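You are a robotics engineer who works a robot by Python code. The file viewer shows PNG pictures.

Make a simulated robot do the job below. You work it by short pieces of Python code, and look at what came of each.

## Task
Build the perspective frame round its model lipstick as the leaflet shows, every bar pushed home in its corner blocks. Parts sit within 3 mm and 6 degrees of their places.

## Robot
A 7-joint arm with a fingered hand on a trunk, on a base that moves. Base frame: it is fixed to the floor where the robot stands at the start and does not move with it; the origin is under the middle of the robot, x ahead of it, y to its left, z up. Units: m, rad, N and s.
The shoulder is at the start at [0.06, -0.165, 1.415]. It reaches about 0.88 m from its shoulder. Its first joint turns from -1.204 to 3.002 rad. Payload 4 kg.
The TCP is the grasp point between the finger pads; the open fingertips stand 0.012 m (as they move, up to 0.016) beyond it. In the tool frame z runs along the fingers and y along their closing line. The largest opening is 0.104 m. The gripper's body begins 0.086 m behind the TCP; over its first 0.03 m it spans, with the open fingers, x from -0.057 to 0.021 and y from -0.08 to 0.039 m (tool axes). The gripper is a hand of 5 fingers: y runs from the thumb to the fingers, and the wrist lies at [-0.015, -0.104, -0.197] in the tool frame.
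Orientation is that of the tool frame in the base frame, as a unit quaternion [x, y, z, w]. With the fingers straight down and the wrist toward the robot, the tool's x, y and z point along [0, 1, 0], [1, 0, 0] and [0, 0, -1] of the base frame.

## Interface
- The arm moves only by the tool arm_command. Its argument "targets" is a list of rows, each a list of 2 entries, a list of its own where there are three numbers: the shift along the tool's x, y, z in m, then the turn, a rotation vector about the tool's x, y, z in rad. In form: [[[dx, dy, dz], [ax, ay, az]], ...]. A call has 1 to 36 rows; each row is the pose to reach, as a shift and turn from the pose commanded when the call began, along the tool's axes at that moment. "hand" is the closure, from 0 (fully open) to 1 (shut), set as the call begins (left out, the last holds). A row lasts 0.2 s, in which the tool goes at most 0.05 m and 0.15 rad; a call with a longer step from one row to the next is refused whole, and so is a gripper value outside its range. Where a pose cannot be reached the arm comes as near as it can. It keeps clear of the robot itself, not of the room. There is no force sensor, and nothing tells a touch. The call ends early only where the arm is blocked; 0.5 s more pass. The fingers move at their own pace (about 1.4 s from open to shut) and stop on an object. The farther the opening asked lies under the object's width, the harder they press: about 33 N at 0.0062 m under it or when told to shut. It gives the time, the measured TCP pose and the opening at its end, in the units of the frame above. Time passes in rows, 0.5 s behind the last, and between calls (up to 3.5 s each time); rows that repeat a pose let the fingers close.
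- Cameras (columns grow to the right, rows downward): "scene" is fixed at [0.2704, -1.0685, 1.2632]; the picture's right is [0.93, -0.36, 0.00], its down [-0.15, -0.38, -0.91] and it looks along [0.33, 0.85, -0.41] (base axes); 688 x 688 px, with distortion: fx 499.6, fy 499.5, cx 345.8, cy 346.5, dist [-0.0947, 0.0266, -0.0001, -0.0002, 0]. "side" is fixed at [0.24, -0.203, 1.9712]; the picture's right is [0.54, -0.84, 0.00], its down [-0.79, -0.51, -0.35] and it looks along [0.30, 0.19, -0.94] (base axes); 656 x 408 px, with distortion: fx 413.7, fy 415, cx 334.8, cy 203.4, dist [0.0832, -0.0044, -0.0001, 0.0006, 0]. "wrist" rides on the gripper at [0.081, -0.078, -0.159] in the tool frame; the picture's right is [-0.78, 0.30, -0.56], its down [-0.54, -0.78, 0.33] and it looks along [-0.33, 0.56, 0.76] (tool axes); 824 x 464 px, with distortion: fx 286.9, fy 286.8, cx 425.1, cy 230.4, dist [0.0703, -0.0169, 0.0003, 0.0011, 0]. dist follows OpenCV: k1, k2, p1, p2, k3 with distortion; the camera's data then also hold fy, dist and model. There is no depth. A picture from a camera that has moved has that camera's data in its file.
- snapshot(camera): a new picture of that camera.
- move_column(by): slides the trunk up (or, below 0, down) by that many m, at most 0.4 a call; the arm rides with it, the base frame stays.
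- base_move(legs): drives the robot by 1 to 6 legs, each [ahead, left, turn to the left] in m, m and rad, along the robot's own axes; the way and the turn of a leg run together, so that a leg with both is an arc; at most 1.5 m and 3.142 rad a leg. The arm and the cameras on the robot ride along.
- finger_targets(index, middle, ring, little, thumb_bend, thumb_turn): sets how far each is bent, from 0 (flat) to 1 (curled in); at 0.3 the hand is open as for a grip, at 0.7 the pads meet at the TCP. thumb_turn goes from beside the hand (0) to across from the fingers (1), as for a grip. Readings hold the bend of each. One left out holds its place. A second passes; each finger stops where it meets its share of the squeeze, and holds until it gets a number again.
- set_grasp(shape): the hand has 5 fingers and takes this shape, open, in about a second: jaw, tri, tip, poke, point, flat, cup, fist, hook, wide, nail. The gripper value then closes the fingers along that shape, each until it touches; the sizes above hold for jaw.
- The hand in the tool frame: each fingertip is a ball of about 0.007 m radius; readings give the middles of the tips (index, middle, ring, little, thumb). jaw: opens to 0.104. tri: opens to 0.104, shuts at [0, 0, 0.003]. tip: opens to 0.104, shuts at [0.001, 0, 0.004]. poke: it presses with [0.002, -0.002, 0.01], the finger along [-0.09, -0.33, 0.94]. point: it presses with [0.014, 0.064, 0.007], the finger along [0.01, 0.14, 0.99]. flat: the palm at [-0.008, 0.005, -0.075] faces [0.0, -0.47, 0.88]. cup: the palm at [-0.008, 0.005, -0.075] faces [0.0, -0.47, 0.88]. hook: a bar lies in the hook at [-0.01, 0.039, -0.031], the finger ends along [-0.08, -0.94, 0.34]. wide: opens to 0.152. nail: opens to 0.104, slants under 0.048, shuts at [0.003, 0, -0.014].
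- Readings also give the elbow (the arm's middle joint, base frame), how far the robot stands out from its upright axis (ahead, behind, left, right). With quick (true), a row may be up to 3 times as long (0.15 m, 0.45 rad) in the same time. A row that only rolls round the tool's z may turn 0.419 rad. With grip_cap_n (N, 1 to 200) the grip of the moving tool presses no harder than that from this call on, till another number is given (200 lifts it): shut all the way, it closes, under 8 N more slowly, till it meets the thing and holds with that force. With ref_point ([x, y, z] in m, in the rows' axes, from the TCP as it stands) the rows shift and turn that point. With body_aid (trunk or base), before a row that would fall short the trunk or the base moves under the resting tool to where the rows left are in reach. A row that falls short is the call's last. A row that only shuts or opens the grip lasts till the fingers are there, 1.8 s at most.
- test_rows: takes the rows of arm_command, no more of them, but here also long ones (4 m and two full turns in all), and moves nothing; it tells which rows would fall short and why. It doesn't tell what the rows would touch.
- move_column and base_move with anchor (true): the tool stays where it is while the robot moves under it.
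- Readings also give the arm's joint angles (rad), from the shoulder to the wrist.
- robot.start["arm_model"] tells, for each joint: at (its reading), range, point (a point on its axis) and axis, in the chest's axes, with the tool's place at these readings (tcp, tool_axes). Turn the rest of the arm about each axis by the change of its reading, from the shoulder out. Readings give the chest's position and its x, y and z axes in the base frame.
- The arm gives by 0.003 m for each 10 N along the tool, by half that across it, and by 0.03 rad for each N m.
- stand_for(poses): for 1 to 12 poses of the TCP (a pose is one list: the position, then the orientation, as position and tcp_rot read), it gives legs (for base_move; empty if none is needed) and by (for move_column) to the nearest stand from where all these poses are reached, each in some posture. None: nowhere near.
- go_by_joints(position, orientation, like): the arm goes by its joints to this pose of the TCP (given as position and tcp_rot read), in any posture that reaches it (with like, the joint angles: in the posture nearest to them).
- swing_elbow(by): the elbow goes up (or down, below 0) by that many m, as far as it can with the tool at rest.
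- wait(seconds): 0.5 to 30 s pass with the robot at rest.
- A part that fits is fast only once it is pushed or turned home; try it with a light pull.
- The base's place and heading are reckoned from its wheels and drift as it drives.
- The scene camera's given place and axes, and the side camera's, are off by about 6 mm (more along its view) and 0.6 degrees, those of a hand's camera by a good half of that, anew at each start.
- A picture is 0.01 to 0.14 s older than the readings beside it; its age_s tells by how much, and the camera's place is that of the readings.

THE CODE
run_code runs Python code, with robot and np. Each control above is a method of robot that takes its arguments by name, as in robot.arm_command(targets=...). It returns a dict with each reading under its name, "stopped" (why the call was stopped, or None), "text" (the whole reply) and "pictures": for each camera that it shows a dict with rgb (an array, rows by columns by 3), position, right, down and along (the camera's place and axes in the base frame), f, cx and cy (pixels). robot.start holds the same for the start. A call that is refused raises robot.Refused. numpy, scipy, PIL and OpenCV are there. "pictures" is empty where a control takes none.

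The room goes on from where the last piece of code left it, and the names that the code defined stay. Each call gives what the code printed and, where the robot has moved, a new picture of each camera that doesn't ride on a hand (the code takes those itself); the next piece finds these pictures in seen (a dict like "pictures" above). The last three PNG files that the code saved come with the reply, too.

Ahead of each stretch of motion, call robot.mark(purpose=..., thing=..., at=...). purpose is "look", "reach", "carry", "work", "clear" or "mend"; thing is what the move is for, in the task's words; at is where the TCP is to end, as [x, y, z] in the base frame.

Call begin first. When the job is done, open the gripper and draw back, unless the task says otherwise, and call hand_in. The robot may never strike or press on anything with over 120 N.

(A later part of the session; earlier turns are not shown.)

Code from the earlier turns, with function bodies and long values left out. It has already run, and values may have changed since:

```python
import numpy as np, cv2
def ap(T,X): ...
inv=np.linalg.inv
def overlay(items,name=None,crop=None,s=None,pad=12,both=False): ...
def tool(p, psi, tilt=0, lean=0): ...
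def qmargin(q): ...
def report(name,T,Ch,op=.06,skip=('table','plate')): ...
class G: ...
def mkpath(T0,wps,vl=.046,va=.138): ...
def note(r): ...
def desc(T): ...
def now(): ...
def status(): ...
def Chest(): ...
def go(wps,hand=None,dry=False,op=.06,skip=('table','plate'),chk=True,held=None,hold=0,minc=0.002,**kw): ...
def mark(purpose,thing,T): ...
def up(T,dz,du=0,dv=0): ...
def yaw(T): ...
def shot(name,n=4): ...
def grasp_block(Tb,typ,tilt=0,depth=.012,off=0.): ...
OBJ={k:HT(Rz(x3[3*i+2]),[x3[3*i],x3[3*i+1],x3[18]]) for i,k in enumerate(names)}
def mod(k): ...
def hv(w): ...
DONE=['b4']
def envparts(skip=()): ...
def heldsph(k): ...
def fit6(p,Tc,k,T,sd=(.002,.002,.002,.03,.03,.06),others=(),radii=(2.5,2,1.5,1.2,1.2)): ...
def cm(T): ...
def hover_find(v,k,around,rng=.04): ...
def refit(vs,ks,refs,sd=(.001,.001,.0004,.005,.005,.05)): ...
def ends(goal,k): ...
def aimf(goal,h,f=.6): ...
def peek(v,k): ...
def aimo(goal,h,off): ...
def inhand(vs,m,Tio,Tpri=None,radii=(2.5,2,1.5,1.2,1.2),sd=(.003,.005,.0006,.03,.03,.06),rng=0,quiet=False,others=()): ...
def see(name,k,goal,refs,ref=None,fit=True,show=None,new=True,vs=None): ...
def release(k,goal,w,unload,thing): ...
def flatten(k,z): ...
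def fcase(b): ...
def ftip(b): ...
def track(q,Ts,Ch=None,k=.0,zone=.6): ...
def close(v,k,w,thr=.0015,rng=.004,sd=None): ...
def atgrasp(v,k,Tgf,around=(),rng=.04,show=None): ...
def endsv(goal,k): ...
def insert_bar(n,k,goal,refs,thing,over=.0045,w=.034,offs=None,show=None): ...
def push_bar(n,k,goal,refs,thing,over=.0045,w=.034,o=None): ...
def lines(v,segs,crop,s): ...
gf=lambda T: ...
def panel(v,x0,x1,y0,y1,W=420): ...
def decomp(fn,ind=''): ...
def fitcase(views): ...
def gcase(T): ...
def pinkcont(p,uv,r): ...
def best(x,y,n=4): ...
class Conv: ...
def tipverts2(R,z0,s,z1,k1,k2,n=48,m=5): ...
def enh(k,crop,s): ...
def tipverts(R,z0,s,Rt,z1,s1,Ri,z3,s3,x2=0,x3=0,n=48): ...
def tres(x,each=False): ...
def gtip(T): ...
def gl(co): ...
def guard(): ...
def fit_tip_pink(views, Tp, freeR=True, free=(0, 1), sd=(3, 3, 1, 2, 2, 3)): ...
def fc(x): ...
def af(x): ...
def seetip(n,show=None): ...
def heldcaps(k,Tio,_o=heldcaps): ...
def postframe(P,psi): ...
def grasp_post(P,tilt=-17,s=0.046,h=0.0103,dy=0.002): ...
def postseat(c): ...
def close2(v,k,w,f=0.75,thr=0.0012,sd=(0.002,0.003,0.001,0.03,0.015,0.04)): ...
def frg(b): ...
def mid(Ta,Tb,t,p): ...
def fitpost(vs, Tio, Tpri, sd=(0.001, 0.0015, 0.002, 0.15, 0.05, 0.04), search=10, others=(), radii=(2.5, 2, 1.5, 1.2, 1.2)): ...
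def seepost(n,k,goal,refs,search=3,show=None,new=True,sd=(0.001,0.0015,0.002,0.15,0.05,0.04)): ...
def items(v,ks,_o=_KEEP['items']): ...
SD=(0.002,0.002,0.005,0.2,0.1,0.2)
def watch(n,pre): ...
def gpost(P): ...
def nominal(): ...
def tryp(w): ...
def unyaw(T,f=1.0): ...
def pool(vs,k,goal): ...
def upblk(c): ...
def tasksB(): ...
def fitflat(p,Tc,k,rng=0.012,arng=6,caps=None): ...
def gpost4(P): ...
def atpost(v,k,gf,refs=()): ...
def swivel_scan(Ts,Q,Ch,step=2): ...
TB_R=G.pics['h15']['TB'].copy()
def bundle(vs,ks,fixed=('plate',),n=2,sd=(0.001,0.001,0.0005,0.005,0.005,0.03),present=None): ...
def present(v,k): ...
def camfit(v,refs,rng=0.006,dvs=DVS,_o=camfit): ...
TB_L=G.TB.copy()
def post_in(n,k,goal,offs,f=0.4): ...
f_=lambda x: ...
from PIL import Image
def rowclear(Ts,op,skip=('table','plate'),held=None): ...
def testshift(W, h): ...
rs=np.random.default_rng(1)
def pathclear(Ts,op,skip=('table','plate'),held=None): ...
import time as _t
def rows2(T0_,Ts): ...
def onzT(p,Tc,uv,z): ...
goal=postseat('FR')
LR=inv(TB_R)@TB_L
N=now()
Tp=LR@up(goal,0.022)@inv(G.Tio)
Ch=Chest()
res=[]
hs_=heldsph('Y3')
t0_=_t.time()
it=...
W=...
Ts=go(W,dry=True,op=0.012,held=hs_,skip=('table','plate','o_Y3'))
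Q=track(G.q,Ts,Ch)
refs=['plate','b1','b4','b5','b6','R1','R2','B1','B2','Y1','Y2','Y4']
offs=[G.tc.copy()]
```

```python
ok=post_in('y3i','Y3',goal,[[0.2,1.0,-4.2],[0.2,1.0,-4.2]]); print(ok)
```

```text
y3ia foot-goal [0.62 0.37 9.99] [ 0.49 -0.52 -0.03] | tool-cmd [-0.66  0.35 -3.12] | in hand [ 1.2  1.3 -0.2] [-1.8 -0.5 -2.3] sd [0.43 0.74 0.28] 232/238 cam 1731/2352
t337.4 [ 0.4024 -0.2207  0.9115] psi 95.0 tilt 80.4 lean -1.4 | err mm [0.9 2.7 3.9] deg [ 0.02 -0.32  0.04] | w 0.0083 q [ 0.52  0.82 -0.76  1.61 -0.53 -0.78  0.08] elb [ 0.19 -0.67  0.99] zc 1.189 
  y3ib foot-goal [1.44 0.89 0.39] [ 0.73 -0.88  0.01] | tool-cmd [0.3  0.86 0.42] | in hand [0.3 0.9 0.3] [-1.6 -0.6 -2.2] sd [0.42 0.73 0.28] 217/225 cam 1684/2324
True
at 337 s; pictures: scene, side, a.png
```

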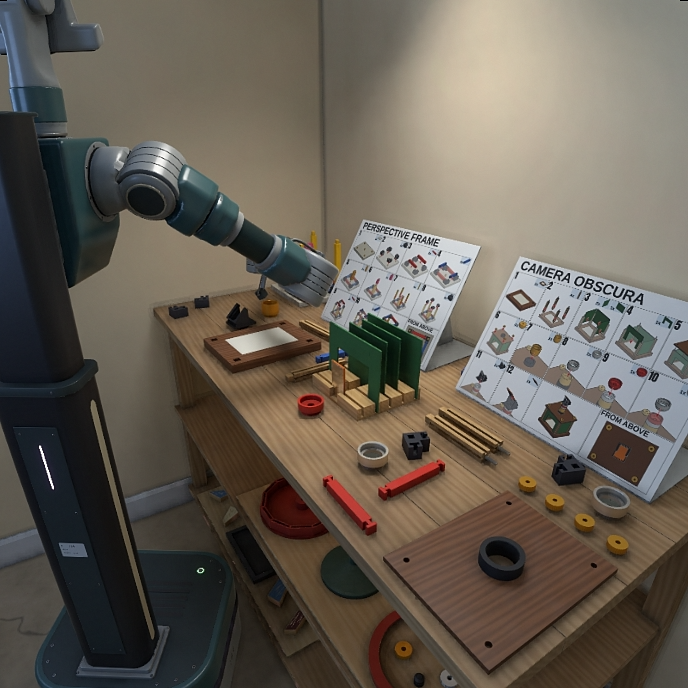

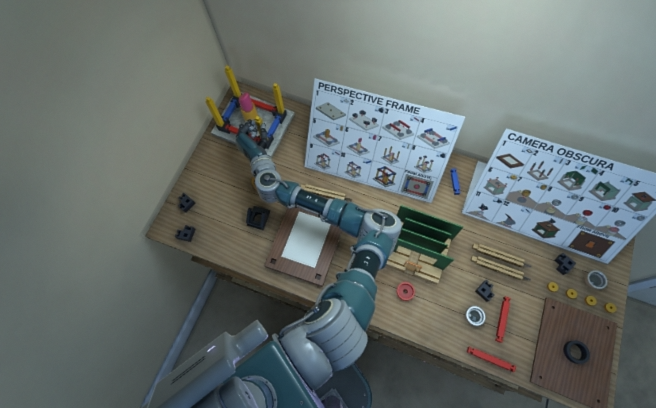

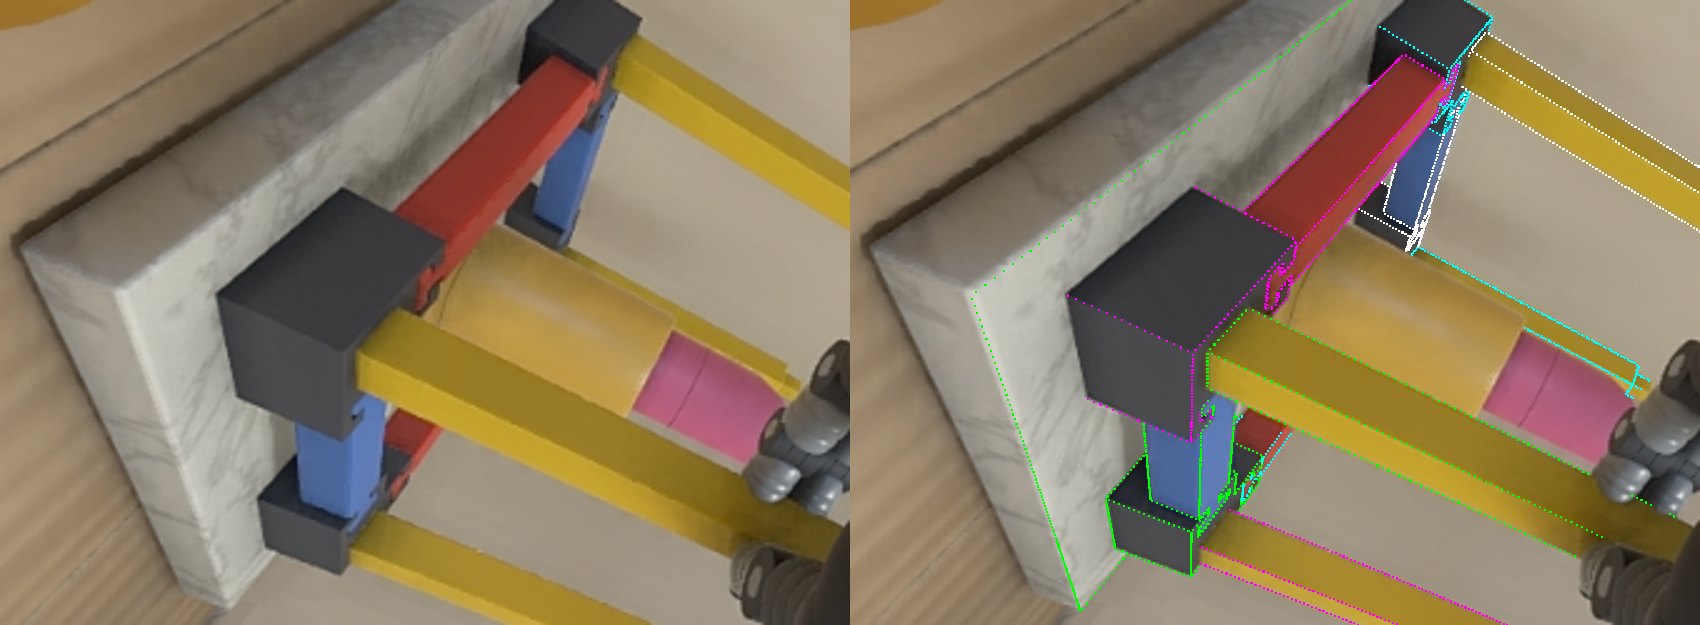

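```python
release('Y3',goal,0.036,0.003,'yellow post'); status()
p=shot('y3rel')
st=camfit('y3rel',refs); Tc=st[0]['Tc']
for k_ in ('Y3','Y4','Y2','Y1'):
    T,its=fit6(p,Tc,k_,OBJ[k_],others=[(mod(j),OBJ[j]) for j in DONE if j!=k_])
Image.fromarray(p['rgb']).save('a.png')
envparts(skip=('tip','case'))
decomp(bundle); decomp(camfit); decomp(inhand)
G.TB=TB_R; N=now(); Ch=Chest()
for tl in (0,10,20):
    Tg=grasp_block(OBJ['b7'],90,tl); print(desc(Tg))
    report('b7',Tg,Ch,0.056,skip=('table','plate','o_b7','o_b7y'))
for typ in (0,180,270):
    Tg=grasp_block(OBJ['b7'],typ,10); print(typ,desc(Tg))
    report('b7',Tg,Ch,0.056,skip=('table','plate','o_b7','o_b7y'))
```

```text
t338.5 [ 0.4009 -0.2215  0.9101] psi 95.2 tilt 80.2 lean -1.3 | err mm [-0.6  1.9 -0.5] deg [-0.11 -0.06  0.23] | w 0.0332 q [ 0.52  0.82 -0.76  1.61 -0.52 -0.79  0.07] elb [ 0.19 -0.66  0.99] zc 1.188 
  fit6 Y3 [1.2  0.82 0.32] [-0.06 -0.04  0.45] sd [0.5  0.29 0.24] 257 253
  fit6 Y4 [0.67 0.88 0.41] [-0.81  0.38 -0.14] sd [0.32 0.48 0.19] 327 316
  fit6 Y2 [ 0.01 -0.05  0.45] [ 0.04 -0.2   0.52] sd [0.46 0.16 0.22] 322 307
  fit6 Y1 [ 0.46  0.79 -0.36] [-0.17  0.19 -1.29] sd [1.12 1.19 0.43] 132 131
def bundle (vs, ks, fixed=('plate',), n=2, sd=(0.001, 0.001, 0.0005, 0.005, 0.005, 0.03), present=None) : L30:; for in range(n) (end L820); it_=it; its=[]; tot=[0,0]; L54:; for in vs (end L414); v=it; L98:; for in (list(fixed)+ks) (end L146); k=it; if present NONE->L138; if present(v,k) TRUE->L138; ->L98; L138:; append k; ->L98; L146:; (list(fixed)+ks); rf=[]; k=k; BEFORE_WITH; contextlib.redirect_stdout(io.StringIO()); st=camfit(v,rf,dvs=DVS); vs(None,None,None); L282:; its=(its+=st); tot[0]=(tot[0]+=G.info['inl']); tot[1]=(tot[1]+=G.info['N']); ->L54; L414:; range(n); print('pass',it_,tot); L446:;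 for in ks (end L790); k=it; L466:; for in its (end L500); s=it; if (s['k']==k) TRUE->L492; ->L466; L492:; append s; ->L466; L500:; its; s=s; it=[]; T=OBJ[k].copy(); _=gn(np.zeros(6),<<lambda>>,prior=<<lambda>>,radii=(2, 1.5, 1.2, 1.2),gmin=1.5); x=_0; info=_1; OBJ[k]=(T@dT(x)); if (it_==(n-1)) TRUE->L700; L700:; append info['inl']; append info['N']; CALL_INTRINSIC_1; print(*['  ',k]+rel(T,OBJ[k]),**{'end':';'}); ->L446; L790:; ks; print(); ->L30; L820:; return None; !SWAP; !SWAP; k=?; PUSH_EXC_INFO; WITH_EXCEPT_START; if ? TRUE->L854; L854:; POP_EXCEPT; ->L282; !COPY; POP_EXCEPT; !SWAP; !SWAP; s=?; PUSH_EXC_INFO; CHECK_EXC_MATCH; if ValueError FALSE->L908; POP_EXCEPT; ->L446; L908:; !COPY; POP_EXCEPT
   def <lambda> ('x',) : L18:; for in it (end L72); s=it; append dict(s,T=(T@dT(x))); ->L18; L72:; it; s=s; return []; !SWAP; !SWAP; s=?
   def <lambda> ('x',) : return (x/np.array(sd))
def camfit (v, refs, rng=0.006, dvs=(0.003, 0.003, 0.002, 0.004, 0.004, 0.005), _o=<function camfit at 0x7f894bb22660>) : BEFORE_WITH; contextlib.redirect_stdout(io.StringIO()); !SWAP; _o(v,refs,rng,dvs)(None,None,None); return ?; PUSH_EXC_INFO; WITH_EXCEPT_START; if ? TRUE->L136; L136:; POP_EXCEPT; return None; !COPY; POP_EXCEPT
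def inhand (vs, m, Tio, Tpri=None, radii=(2.5, 2, 1.5, 1.2, 1.2), sd=(0.003, 0.005, 0.0006, 0.03, 0.03, 0.06), rng=0, quiet=False, others=()) : if isinstance(vs,str) FALSE->L56; ->L58; L56:; L58:; vs=vs; Tc=(MOUNT@dT(G.xh)); if Tpri NOT_NONE->L134; ->L136; L134:; L136:; Tpri=Tpri; L172:; for in enumerate(vs) (end L362); _=it; i=_0; v=_1; if (i==0) FALSE->L350; ->L352; L350:; L352:; append None(G.pics[v],p=Tc,Tc=m,m=_h0(G.pics[v],np.eye(4)),caps=BODY,mask=others,others=()); ->L172; L362:; dict; v=i; i=[]; base=enumerate(vs); if rng FALSE->L454; Tio=(coarse([dict(base[0],T=Tio)],(0, 0, 0),rng,4,0.001,2.0)@Tio); L454:; f=<<lambda>>; _=gn(lT((Tio@inv(Tpri))),f,prior=<<lambda>>,radii=radii,gmin=1.2); x=_0; info=_1; G.ih=info; if quiet TRUE->L930; print('  inhand',vs,'d mm',np.round((x[:3]*1000),1),'deg',np.round(np.degrees(x[3:]),1),'sd',np.round((info['sd'][:3]*1000),2),np.round(np.degrees(info['sd'][3:]),2),info['n'],info['inl'],info['med']); L930:; return ((dT(x)@Tpri),f(x)); Tio; !SWAP; v=v; i=[vs]
   def <lambda> ('x',) : L18:; for in base (end L72); b=it; append dict(b,T=(dT(x)@Tpri)); ->L18; L72:; base; b=b; return []; !SWAP; !SWAP; b=?
   def <lambda> ('x',) : return (x/np.array(sd))
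[ 0.2097 -0.9915  0.7776] psi -23.6 tilt -0.0 lean -0.0
b7 D0.422 [('lens', 0.005), ('wpost2', 0.012)]  | q6+1 sw -50..10 best 0 [-0.3  0.   1.9  1.9 -2.6  1.4  2.9] c0.08 | q6-1 sw -50..70 best 20 [-0.   0.1  2.   1.9  0.3 -1.5 -0.6] c0.05
[ 0.21   -0.9909  0.7775] psi -23.6 tilt 10.0 lean -0.0
b7 D0.407 [('lens', 0.006), ('wpost2', 0.01)]  | q6+1 sw -50..120 best -40 [-0.8  0.   1.3  1.9 -2.7  1.1 -2.8] c0.08 | q6-1 sw -50..120 best 20 [-0.   0.1  2.   1.9  0.2 -1.4 -0.6] c0.04
[ 0.2102 -0.9902  0.7773] psi -23.6 tilt 20.0 lean -0.0
b7 D0.397 [('lens', 0.006), ('wpost2', 0.009)]  | q6-1 sw -120..120 best 40 [ 0.3  0.1  2.   2.  -0.1 -1.3 -0.9] c0.04
0 [ 0.1985 -0.9964  0.7775] psi -113.6 tilt 10.0 lean -0.0
b7 D0.478 [('o_R4', 0.005), ('lens', 0.015)]  | q6+1 sw -120..120 best 70 [ 0.6  0.5  2.   1.6  1.8  1.3 -2.5] c0.01 | q6-1 sw -120..120 best 70 [ 0.6  0.5  2.   1.6 -1.3 -1.3  0.7] c0.01
180 [ 0.1972 -0.9959  0.7775] psi 66.4 tilt 10.0 lean -0.0
b7 D0.529 [('o_R4', 0.013), ('lens', 0.022)]  | q6+1 sw -50..-10 best -30 [-0.8  0.2  1.7  1.4 -1.7  1.6  1.4] c0.14 | q6-1 sw -50..-10 best -30 [-0.8  0.2  1.7  1.4  1.4 -1.6 -1.7] c0.14
270 [ 0.2094 -0.9921  0.7775] psi 156.4 tilt 10.0 lean -0.0
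b7 D0.592 [('lens', -0.003), ('wpost2', 0.019)]  | q6+1 sw -120..-80 best -100 [ 1.7  2.3 -2.3  1.  -1.1  1.6  0.1] c0.14
at 339 s; pictures: scene, side, a.png
```

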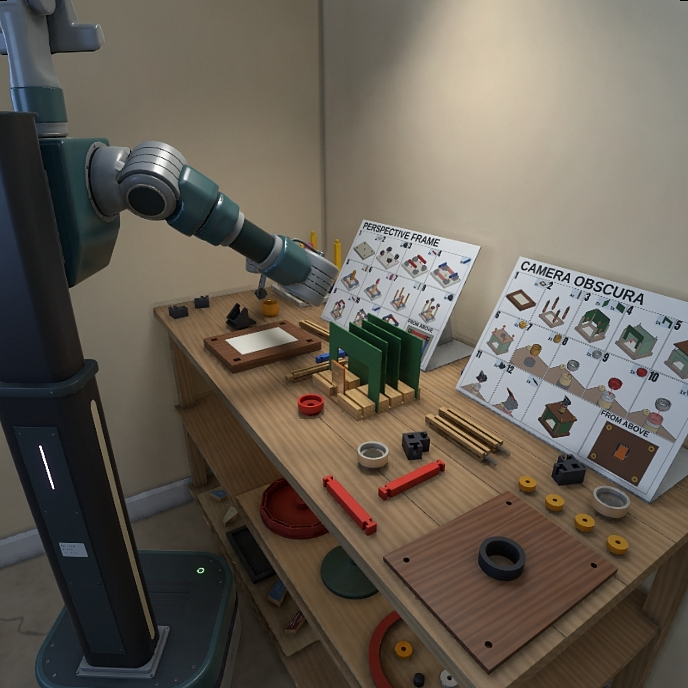

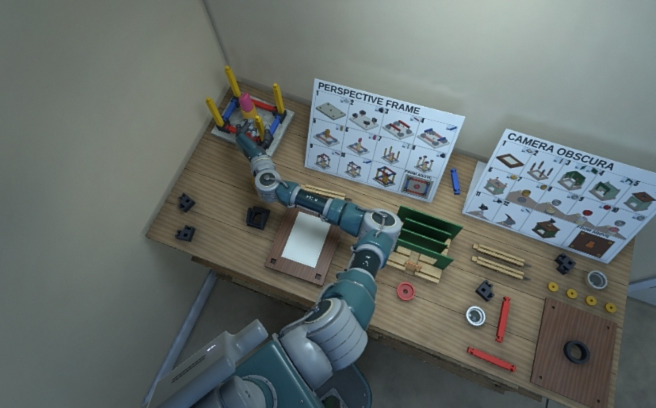

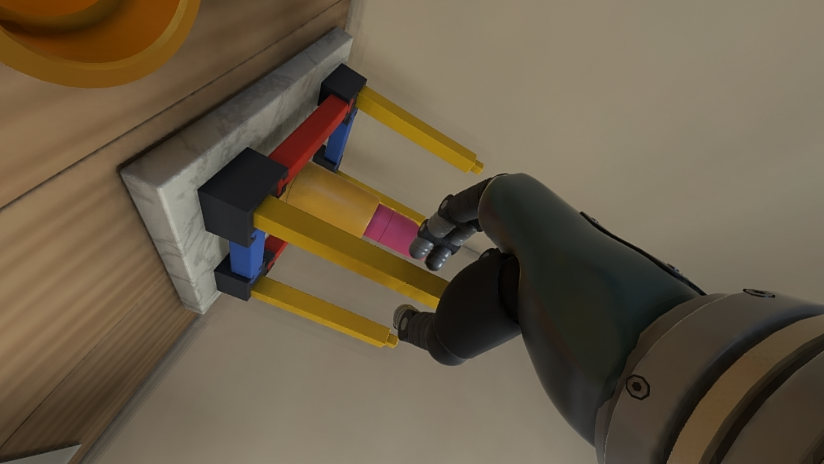

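```python
gfb=lambda T: grasp_block(T,90,10,off=-0.002)
Tg=gfb(OBJ['b7']); Hh=up(Tg,0.05)
W=[(up(N,0.02,-0.05,-0.012),0.03,0.6),(tool([.325,-.36,.925],72,50),0.08,1),(tool([.315,-.54,.905],40,18),0.1,1),(tool([.30,-.72,.94],12,5),0.1,1),(tool([.235,-.93,.925],-18,8),0.06,1),(up(Tg,0.085,0.003,0.003),0.03,1),(Hh,0,0.5)]
Ts=go(W,dry=True,op=0.056,skip=('table','plate','o_Y3'))
rowclear(Ts,0.056)
Q=track(G.q,Ts,Ch); swivel_scan(Ts,Q,Ch)
```

```text
rows 26 hand [('holder', 0.016), ('green', 0.026), ('o_b7y', 0.032)] arm [('green', 0.033)] marg 0.16 D 0.29..0.472 q2max 1.29 q6max -0.84 qend [-0.8  0.   1.5  2.   0.5 -1.3  0.2]
  test: every row is in reach
fingertips at the last pose, as now bent (base frame): [[0.677, -0.421, 0.824], [0.673, -0.436, 0.825], [0.641, -0.435, 0.889], [0.637, -0.444, 0.897], [0.627, -0.419, 0.826]]
    1 [ 0.3787 -0.2279  0.9158] psi 95.6 tilt 80.1 lean -1.4 [('holder', 0.016)]
   [ 0.38 -0.23  0.92] pred [ 0.19 -0.67  0.98] worst 0.032 green [ 0.18 -0.67  0.98]
   [ 0.34 -0.25  0.93] pred [ 0.19 -0.69  0.99] worst 0.031 green [ 0.18 -0.69  0.98]
   [ 0.33 -0.3   0.93] pred [ 0.19 -0.71  1.  ] worst 0.034 green [ 0.12 -0.69  0.92]
   [ 0.33 -0.36  0.92] pred [ 0.19 -0.73  1.01] worst 0.036 green [ 0.13 -0.71  0.93]
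   [ 0.32 -0.42  0.92] pred [ 0.2  -0.78  1.04] worst 0.046 green [ 0.16 -0.77  0.97]
   [ 0.32 -0.48  0.91] pred [ 0.19 -0.84  1.09] worst 0.066 green [ 0.14 -0.82  0.99]
   [ 0.31 -0.55  0.91] pred [ 0.11 -0.88  1.03] worst 0.083 green [ 0.06 -0.82  0.93]
   [ 0.31 -0.64  0.92] pred [ 0.04 -0.91  1.  ] worst 0.084 table [ 0.02 -0.82  0.91]
   [ 0.29 -0.73  0.93] pred [-0.03 -0.92  0.98] worst 0.072 table [-0.02 -0.81  0.89]
   [ 0.27 -0.82  0.93] pred [-0.09 -0.92  0.97] worst 0.061 table [-0.03 -0.79  0.88]
   [ 0.24 -0.9   0.92] pred [-0.13 -0.91  0.97] worst 0.067 table [-0.05 -0.8   0.88]
   [ 0.22 -0.97  0.88] pred [-0.17 -0.89  0.96] worst 0.072 table [-0.08 -0.79  0.87]
   [ 0.21 -0.99  0.84] pred [-0.18 -0.88  0.95] worst 0.077 table [-0.1  -0.77  0.87]
at 339 s; pictures: scene, side
```

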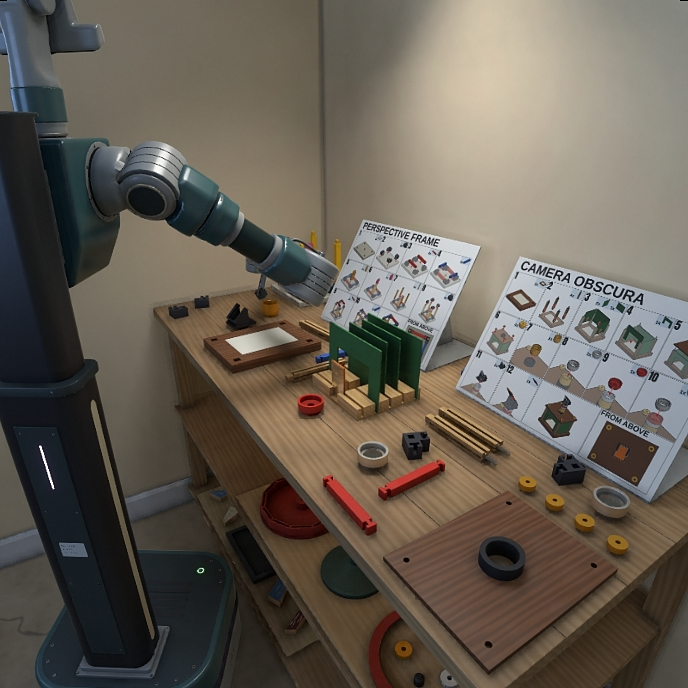

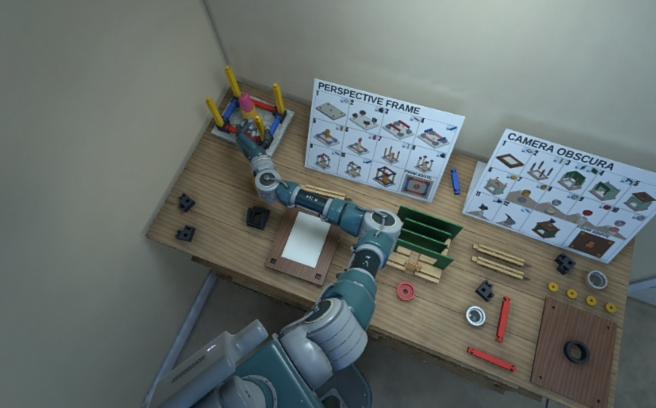

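```python
W[0]=(up(N,0.022,-0.052,-0.005),0.03,0.6)
mark('reach','corner block',Tg)
go(W,hand=hv(0.057),op=0.057,skip=('table','plate','o_Y3'))
its=hover_find('b7h','b7',['R4'],0.02)
overlay(its,'a.png',s=3,pad=70,both=True)
Image.fromarray(G.pics['b7h']['rgb']).save('b.png')
```

```text
rows 26 hand [('holder', 0.016), ('green', 0.026), ('o_b7y', 0.032)] arm [('green', 0.033)] marg 0.16 D 0.29..0.473 q2max 1.28 q6max -0.84 qend [-0.8  0.   1.5  2.   0.5 -1.3  0.2]
t345.1 [ 0.2106 -0.9902  0.8263] psi -23.5 tilt 9.9 lean -0.1 | err mm [-0.2 -1.1 -1.2] deg [ 0.02 -0.14  0.02] | w 0.0562 q [-0.78  0.04  1.47  2.03  0.49 -1.27  0.24] elb [-0.19 -0.87  0.95] zc 1.191 
   coarse [ 0.0003  0.0003 -0.6   ] score 0.56
   b7 moved [ 0.03  0.02 -0.  ] [ 0.    0.   -0.25] inl 302 346 tool-cmd [-1.   3.  -2.5]
at 345 s; pictures: scene, side, a.png, b.png
```

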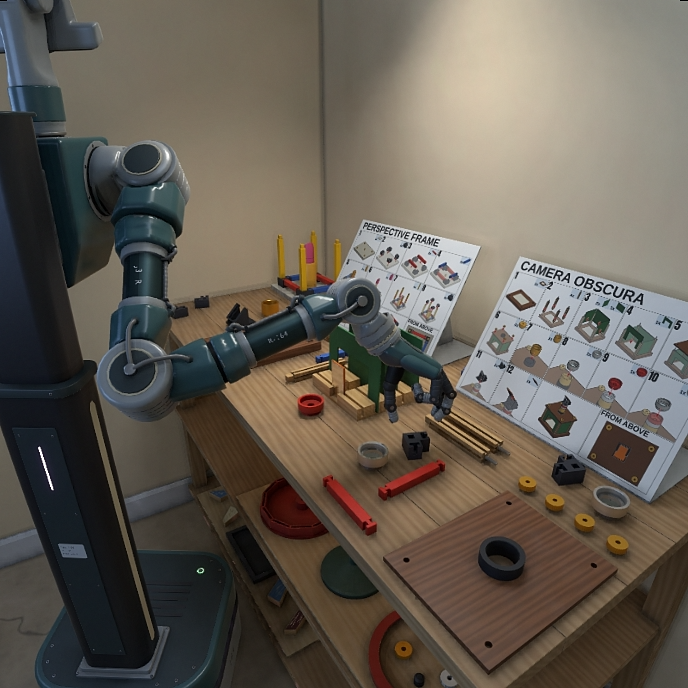

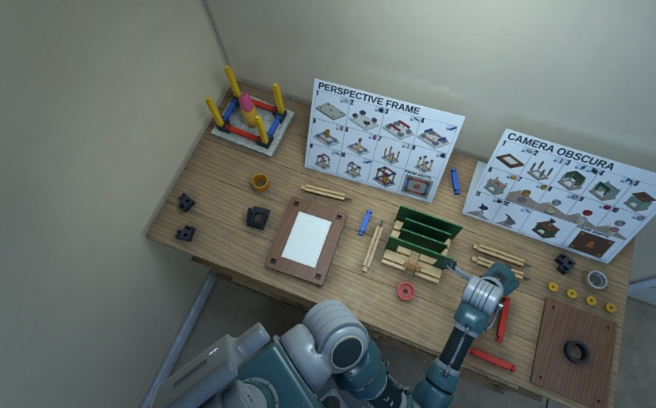

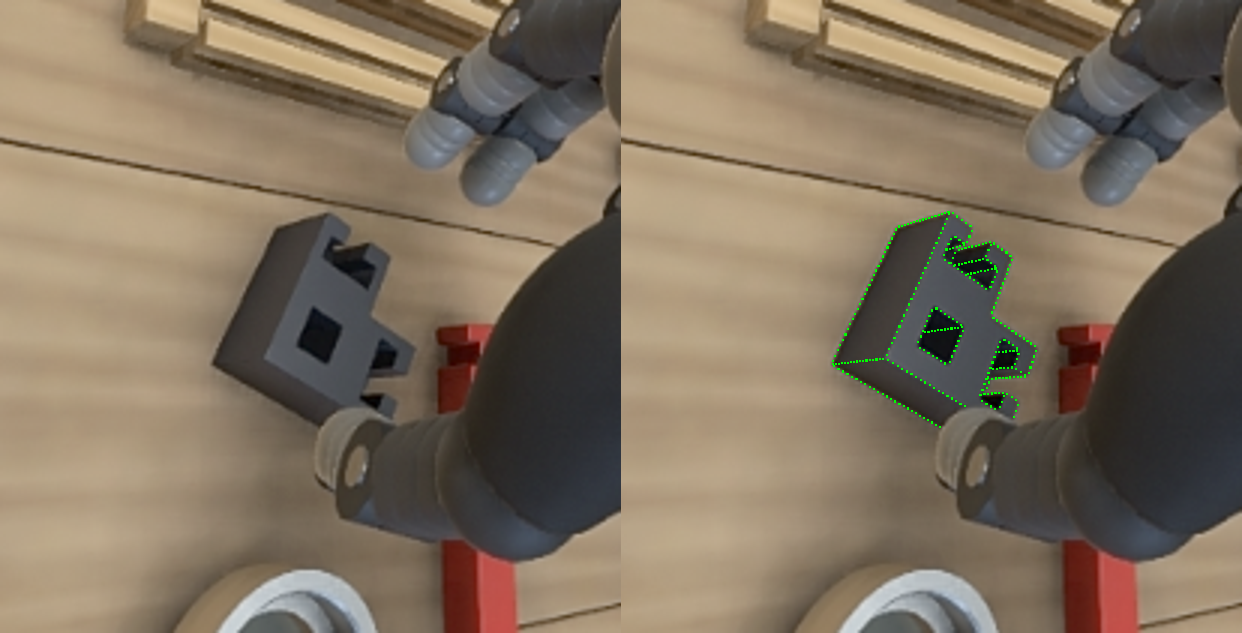

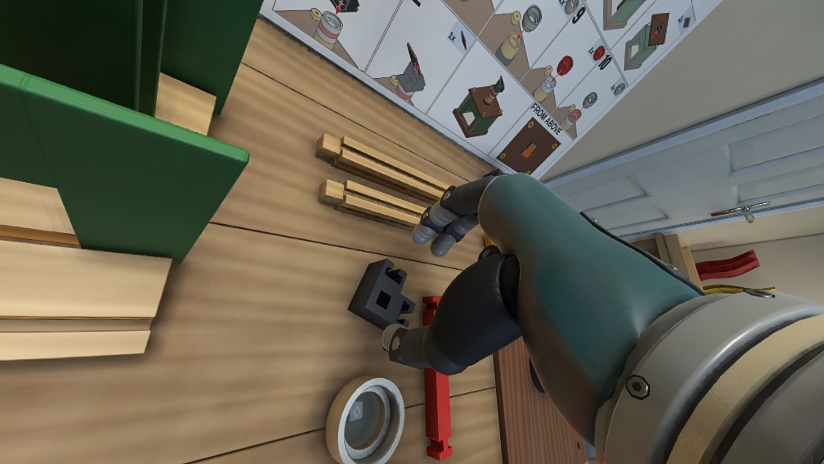

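```python
p=G.pics['b7h']; Tc=its[0]['Tc']
print('lens rim',np.round(onzT(p,Tc,[(371,377),(385,378),(400,391),(345,383)],0.782),4))
envparts(skip=('tip','case'))
Tg=gfb(OBJ['b7'])
G.off0=np.array([-0.0007,0.0034,-0.0022])
A=cm(Tg); print(desc(A))
go([(up(A,0.02),0.01,0.5),(A,0,0.25)],op=0.057,skip=('table','plate','o_b7','o_b7y'),hold=1,minc=0.0)
ok=atgrasp('b7g','b7',gfb,['R4'],0.01,show='a.png'); print(ok)
Image.fromarray(G.pics['b7g']['rgb']).save('b.png')
```

```text
lens rim [[ 0.1503 -0.9834  0.782 ]
 [ 0.1485 -0.9951  0.782 ]
 [ 0.1388 -1.009   0.782 ]
 [ 0.149  -0.9641  0.782 ]]
[ 0.2115 -0.9924  0.7797] psi -23.8 tilt 10.0 lean -0.0
  rows 5 hand [('lens', 0.007), ('wpost2', 0.009), ('green', 0.032)] arm [('green', 0.082)] marg 0.38 D 0.39..0.408 q2max 0.03 q6max -1.15 qend [-0.7  0.   1.4  1.9  0.4 -1.1  0.2]
t346.3 [ 0.2112 -0.9917  0.7779] psi -23.5 tilt 9.9 lean -0.1 | err mm [-0.2  0.7 -1.8] deg [ 0.02 -0.14  0.27] | w 0.0562 q [-0.73  0.01  1.42  1.94  0.43 -1.15  0.21] elb [-0.19 -0.86  0.93] zc 1.191 
  moved [-0.91 -0.65  0.  ] [0.   0.   0.03] 183/238 tool-cmd [-1.66  2.72 -1.54] to go (tool) [0.2 0.  0.6] [ 0.1 -0.1  0.1]
True
at 346 s; pictures: scene, side, a.png, b.png
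```

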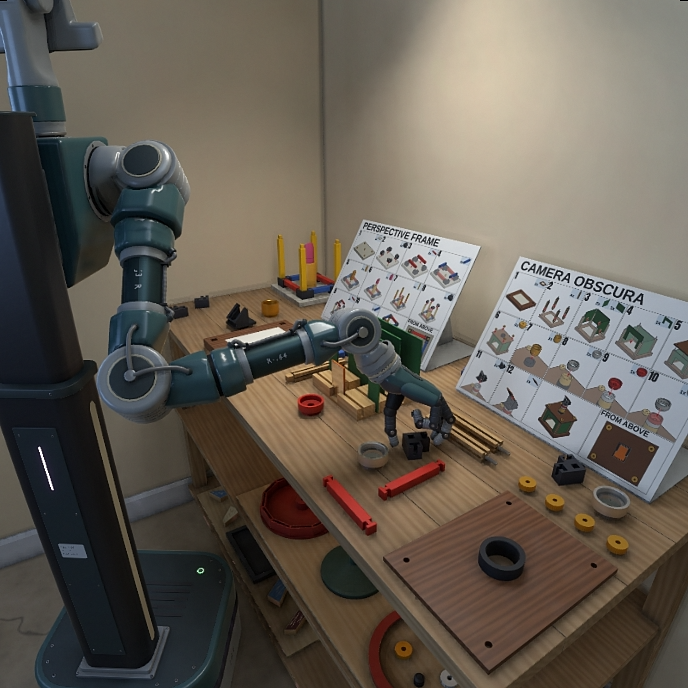

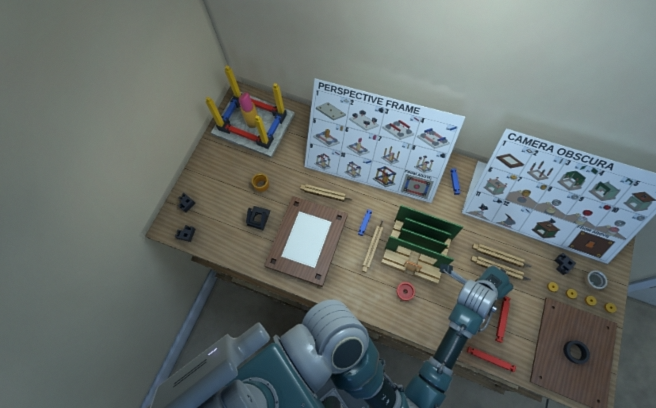

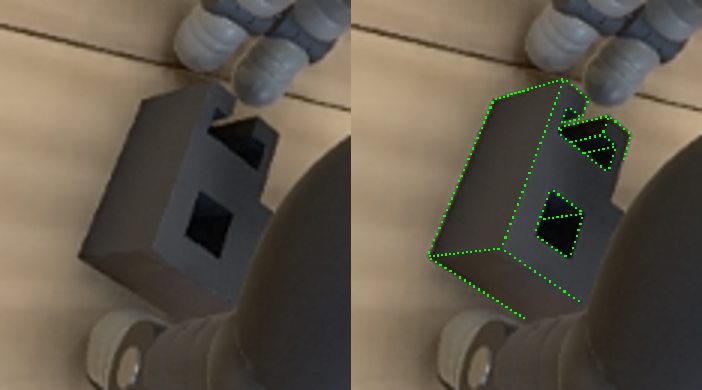

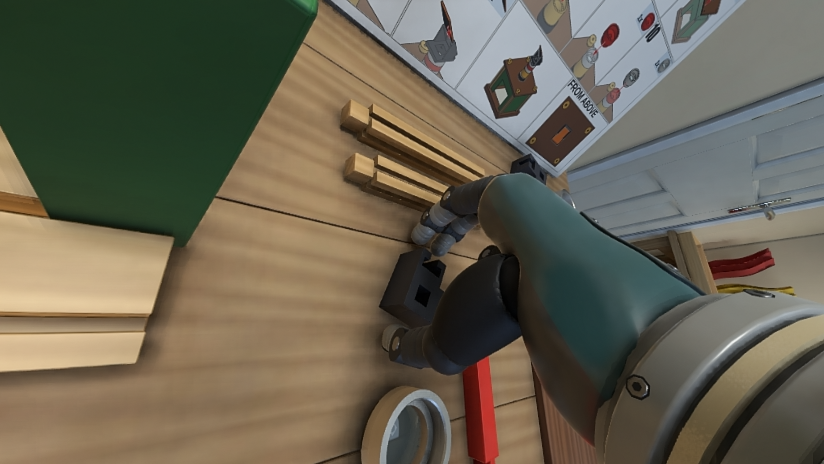

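```python
it=close2('b7c','b7',0.033)
note(robot.finger_targets(little=1.0)); status()
shot('b7f'); G.Tio,it=inhand('b7f',mod('b7'),G.Tio,G.Tpri,sd=G.sd,rng=0.004)
overlay(it,'a.png',s=4,pad=30,both=True)
def tipsin(): return np.round(ap(inv(G.Tio),np.array(G.r['fingertips'])[[0,1,4]])*1000,1).tolist()
print(tipsin())
goal=upblk('FR'); print(goal[:3,3],yaw(goal)); print(desc(goal@inv(G.Tio)))
N=now(); Tp=LR@up(goal,0.024)@inv(G.Tio)
Ch=Chest(); res=[]; hs_=heldsph('b7'); t0_=_t.time()
for it in range(200):
    b=[rs.uniform(.28,.35),rs.uniform(-.74,-.66),rs.uniform(.935,.95),rs.uniform(-25,20),rs.uniform(0,25)]
    a=[rs.uniform(.28,.38),rs.uniform(-.52,-.42),rs.uniform(.87,.96),rs.uniform(10,60),rs.uniform(5,45)]
    c=[rs.uniform(.35,.40),rs.uniform(-.31,-.27),rs.uniform(.97,.99),rs.uniform(60,88),rs.uniform(10,30)]
    W=[(up(N,0.09,0.005,-0.004),0.04,0.8),(tool([.245,-.95,.94],-22,10),0.06,1),(tool(b[:3],b[3],b[4]),0.1,1),(tool(a[:3],a[3],a[4]),0.1,1),(tool(c[:3],c[3],c[4]),0.05,1),(up(Tp,0.010),0.01,0.6),(Tp,0,0.3)]
    Ts=mkpath(N,W)
    if len(Ts)>36: continue
    H=pathclear(Ts[2:-3],0.04,('table','plate','o_b7','o_b7y'),hs_)
    if min(H.values())<0.017: continue
    Q=track(G.q,Ts,Ch)
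    res.append((Q[:,1].max(),len(Ts),min(qmargin(q) for q in Q),b,a,c,W,Q[-1]))
    if _t.time()-t0_>40: break
res.sort(key=lambda r:r[0]); print(it,len(res))
for r in res[:6]+res[-2:]: print('%.2f'%r[0],r[1],'%.2f'%r[2],*[np.round(x,2) for x in r[3:6]],np.round(r[7],1))
```

```text
inhand ['b7c'] d mm [ 0.4  1.2 -0.1] deg [ 0.2 -0.8 -1. ] sd [0.2  0.22 0.42] [0.35 0.3  0.22] 187 177 0.113
t347.4 [ 0.2111 -0.9919  0.7781] psi -23.5 tilt 9.9 lean -0.1 | err mm [-0.4  0.5 -1.6] deg [ 0.02 -0.14  0.27] | w 0.0340 q [-0.73  0.01  1.42  1.94  0.43 -1.15  0.21] elb [-0.19 -0.86  0.93] zc 1.191 
t348.4 [ 0.2111 -0.9918  0.7781] psi -23.5 tilt 9.9 lean -0.1 | err mm [-0.4  0.6 -1.6] deg [ 0.02 -0.14  0.27] | w 0.0364 q [-0.73  0.01  1.42  1.94  0.44 -1.15  0.21] elb [-0.19 -0.86  0.93] zc 1.191 
  inhand ['b7f'] d mm [0.1 0.9 0.1] deg [ 0.3 -0.3  0.8] sd [0.2  0.22 0.42] [0.34 0.31 0.21] 195 184 0.121
[[-10.0, 33.8, -12.2], [7.4, 33.9, -9.2], [-2.2, -17.5, -11.0]]
[ 0.4075 -0.2193  0.9577] -1.6976678461087444
[ 0.4051 -0.2111  0.9504] psi 89.3 tilt 9.6 lean -0.3
199 126
0.97 28 0.25 [ 0.34 -0.72  0.95 11.71  4.38] [ 0.3  -0.45  0.87 20.26 15.14] [ 0.38 -0.31  0.98 68.38 18.69] [ 1.   0.7 -0.4  1.1  1.  -1.3 -0.6]
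1.03 28 0.22 [ 0.34 -0.69  0.95 14.62 12.41] [ 0.33 -0.43  0.88 26.27  5.64] [ 0.4  -0.3   0.98 86.6  10.54] [ 1.   0.7 -0.4  1.1  1.  -1.3 -0.6]
1.03 27 0.13 [ 0.28 -0.71  0.94 18.36  8.04] [ 0.38 -0.45  0.9  23.53 13.23] [ 0.36 -0.28  0.98 77.78 17.21] [ 1.   0.7 -0.4  1.1  1.  -1.3 -0.6]
1.07 27 0.23 [ 0.33 -0.74  0.94 18.23 11.07] [ 0.31 -0.45  0.9  45.8  15.45] [ 0.36 -0.29  0.99 65.85 25.39] [ 1.   0.7 -0.4  1.1  1.  -1.3 -0.6]
1.07 26 0.14 [ 0.28 -0.67  0.95 18.13  1.91] [ 0.33 -0.45  0.89 54.14 12.75] [ 0.38 -0.28  0.98 74.24 22.83] [ 1.   0.7 -0.4  1.1  1.  -1.3 -0.6]
1.08 28 0.19 [ 0.31 -0.7   0.95 16.97  6.96] [ 0.33 -0.42  0.88 44.33 29.8 ] [ 0.38 -0.28  0.99 66.65 22.96] [ 1.   0.7 -0.4  1.1  1.  -1.4 -0.6]
2.39 28 0.06 [  0.3   -0.69   0.94 -10.45  11.67] [ 0.28 -0.5   0.93 46.02 28.14] [ 0.37 -0.29  0.98 77.48 26.26] [-1.1  2.4  0.5  1.1  2.6 -0.5 -0.8]
2.40 27 0.06 [ 0.33 -0.66  0.94 -5.05  9.48] [ 0.36 -0.46  0.95 37.41 12.96] [ 0.36 -0.29  0.97 79.56 25.66] [-1.1  2.4  0.5  1.1  2.6 -0.5 -0.8]
at 348 s; pictures: scene, side, a.png
```

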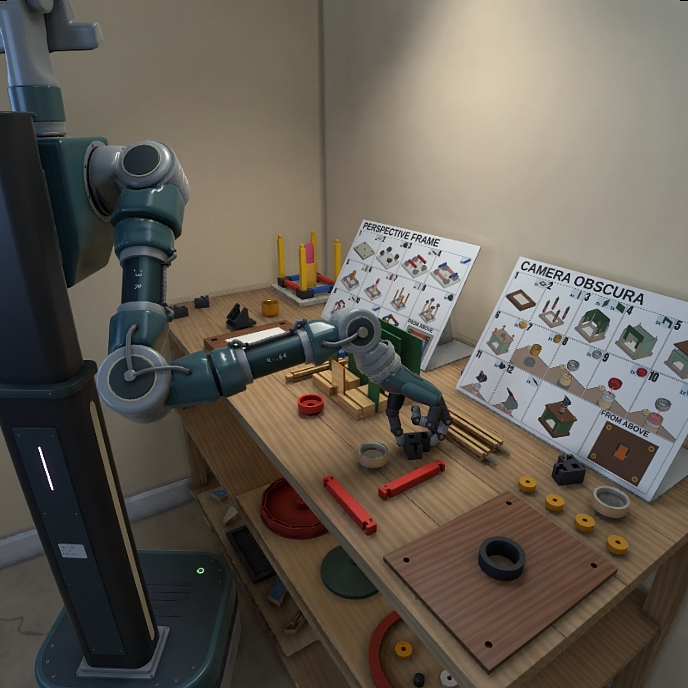

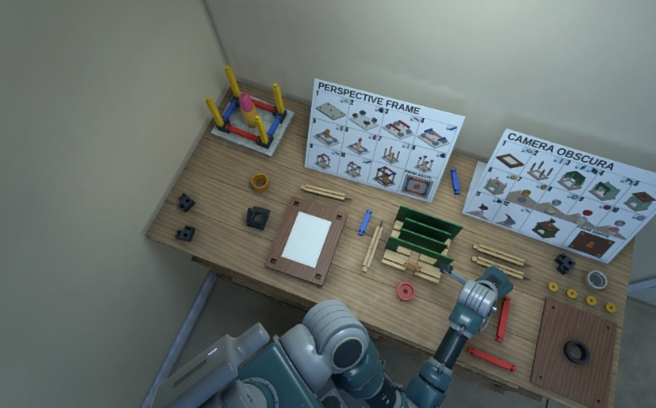

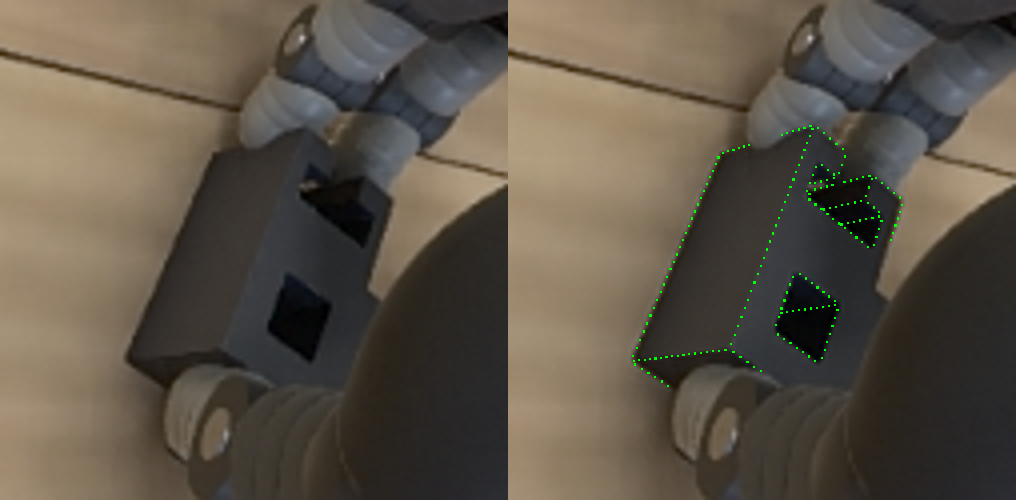

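```python
W=[(up(N,0.09,0.005,-0.004),0.04,0.8),(tool([.245,-.95,.94],-20,10),0.06,1),(tool([.33,-.72,.948],15,8),0.1,1),(tool([.325,-.46,.895],38,14),0.1,1),(tool([.375,-.29,.988],76,16),0.05,1),(up(Tp,0.012),0.01,0.6),(Tp,0,0.3)]
sk=('table','plate','o_b7','o_b7y')
Ts=go(W,dry=True,op=0.04,held=hs_,skip=sk)
rowclear(Ts,0.04,sk,hs_)
Q=track(G.q,Ts,Ch); swivel_scan(Ts[::2],Q[::2],Ch)
assert len(Ts)<=36 and Q[:,1].max()<1.3
mark('carry','corner block',LR@goal@inv(G.Tio))
go(W,op=0.04,held=hs_,skip=sk)
G.TB=TB_L
G.Tpri=G.Tio.copy(); G.ref=(0,0,-0.026); G.sd=(0.002,0.003,0.002,0.04,0.04,0.05)
refs=['plate','b1','b4','b5','b6','R1','R2','B1','B2','Y1','Y2','Y3','Y4']
G.crop=(170,130,530,440); G.cs=2.5
st=see('b7a','b7',goal,refs,show='a.png')
Image.fromarray(G.pics['b7a']['rgb']).save('b.png')
```

```text
rows 26 hand [('o_Y3', 0.007), ('lens', 0.019), ('green', 0.02)] arm [('green', 0.064)] marg 0.25 D 0.32..0.576 q2max 1.09 q6max -1.19 qend [ 1.   0.7 -0.4  1.1  1.  -1.3 -0.6]
  test: every row is in reach
fingertips at the last pose, as now bent (base frame): [[0.647, 0.4, 0.968], [0.664, 0.404, 0.971], [0.675, 0.372, 1.039], [0.685, 0.371, 1.047], [0.665, 0.352, 0.97]]
    1 [ 0.2123 -0.9931  0.7936] psi -23.8 tilt 10.0 lean -0.0 [('lens', 0.019)]
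    25 [ 0.3949 -0.2137  0.9839] psi 89.6 tilt 9.7 lean -0.3 [('o_Y3', 0.017)]
    26 [ 0.3952 -0.2125  0.9744] psi 89.8 tilt 9.6 lean -0.3 [('o_Y3', 0.007)]
   [ 0.21 -0.99  0.79] pred [-0.18 -0.87  0.94] worst 0.087 table [-0.12 -0.76  0.87]
   [ 0.24 -0.95  0.93] pred [-0.13 -0.91  0.97] worst 0.074 table [-0.05 -0.81  0.89]
   [ 0.3  -0.79  0.95] pred [-0.04 -0.92  0.97] worst 0.07 table [ 0.   -0.79  0.89]
   [ 0.33 -0.61  0.93] pred [ 0.07 -0.89  0.99] worst 0.071 table [ 0.04 -0.77  0.89]
   [ 0.34 -0.44  0.92] pred [ 0.18 -0.79  1.03] worst 0.048 green [ 0.15 -0.76  0.97]
   [ 0.37 -0.3   0.98] pred [ 0.22 -0.66  1.04] worst 0.07 green [ 0.17 -0.6   0.98]
   [ 0.39 -0.21  0.98] pred [ 0.21 -0.57  1.06] worst 0.152 green [ 0.22 -0.58  1.07]
  rows 26 hand [('o_Y3', 0.007), ('lens', 0.019), ('green', 0.02)] arm [('green', 0.064)] marg 0.25 D 0.32..0.576 q2max 1.09 q6max -1.19 qend [ 1.   0.7 -0.4  1.1  1.  -1.3 -0.6]
t354.8 [ 0.396  -0.2105  0.9739] psi 89.7 tilt 9.7 lean -0.2 | err mm [ 0.8  2.  -0.5] deg [-0.07 -0.13 -0.1 ] | w 0.0359 q [ 0.99  0.71 -0.44  1.17  1.01 -1.33 -0.55] elb [ 0.21 -0.57  1.06] zc 1.190 
  b7a part-goal [-0.52  0.9  20.19] [-0.38 -0.43 -0.02] | tool-cmd [-0.66  0.75 -3.5 ] | inhand [0.1 0.3 0.4] [ 0.3 -0.2  0.1] 169/203
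at 355 s; pictures: scene, side, a.png, b.png
```

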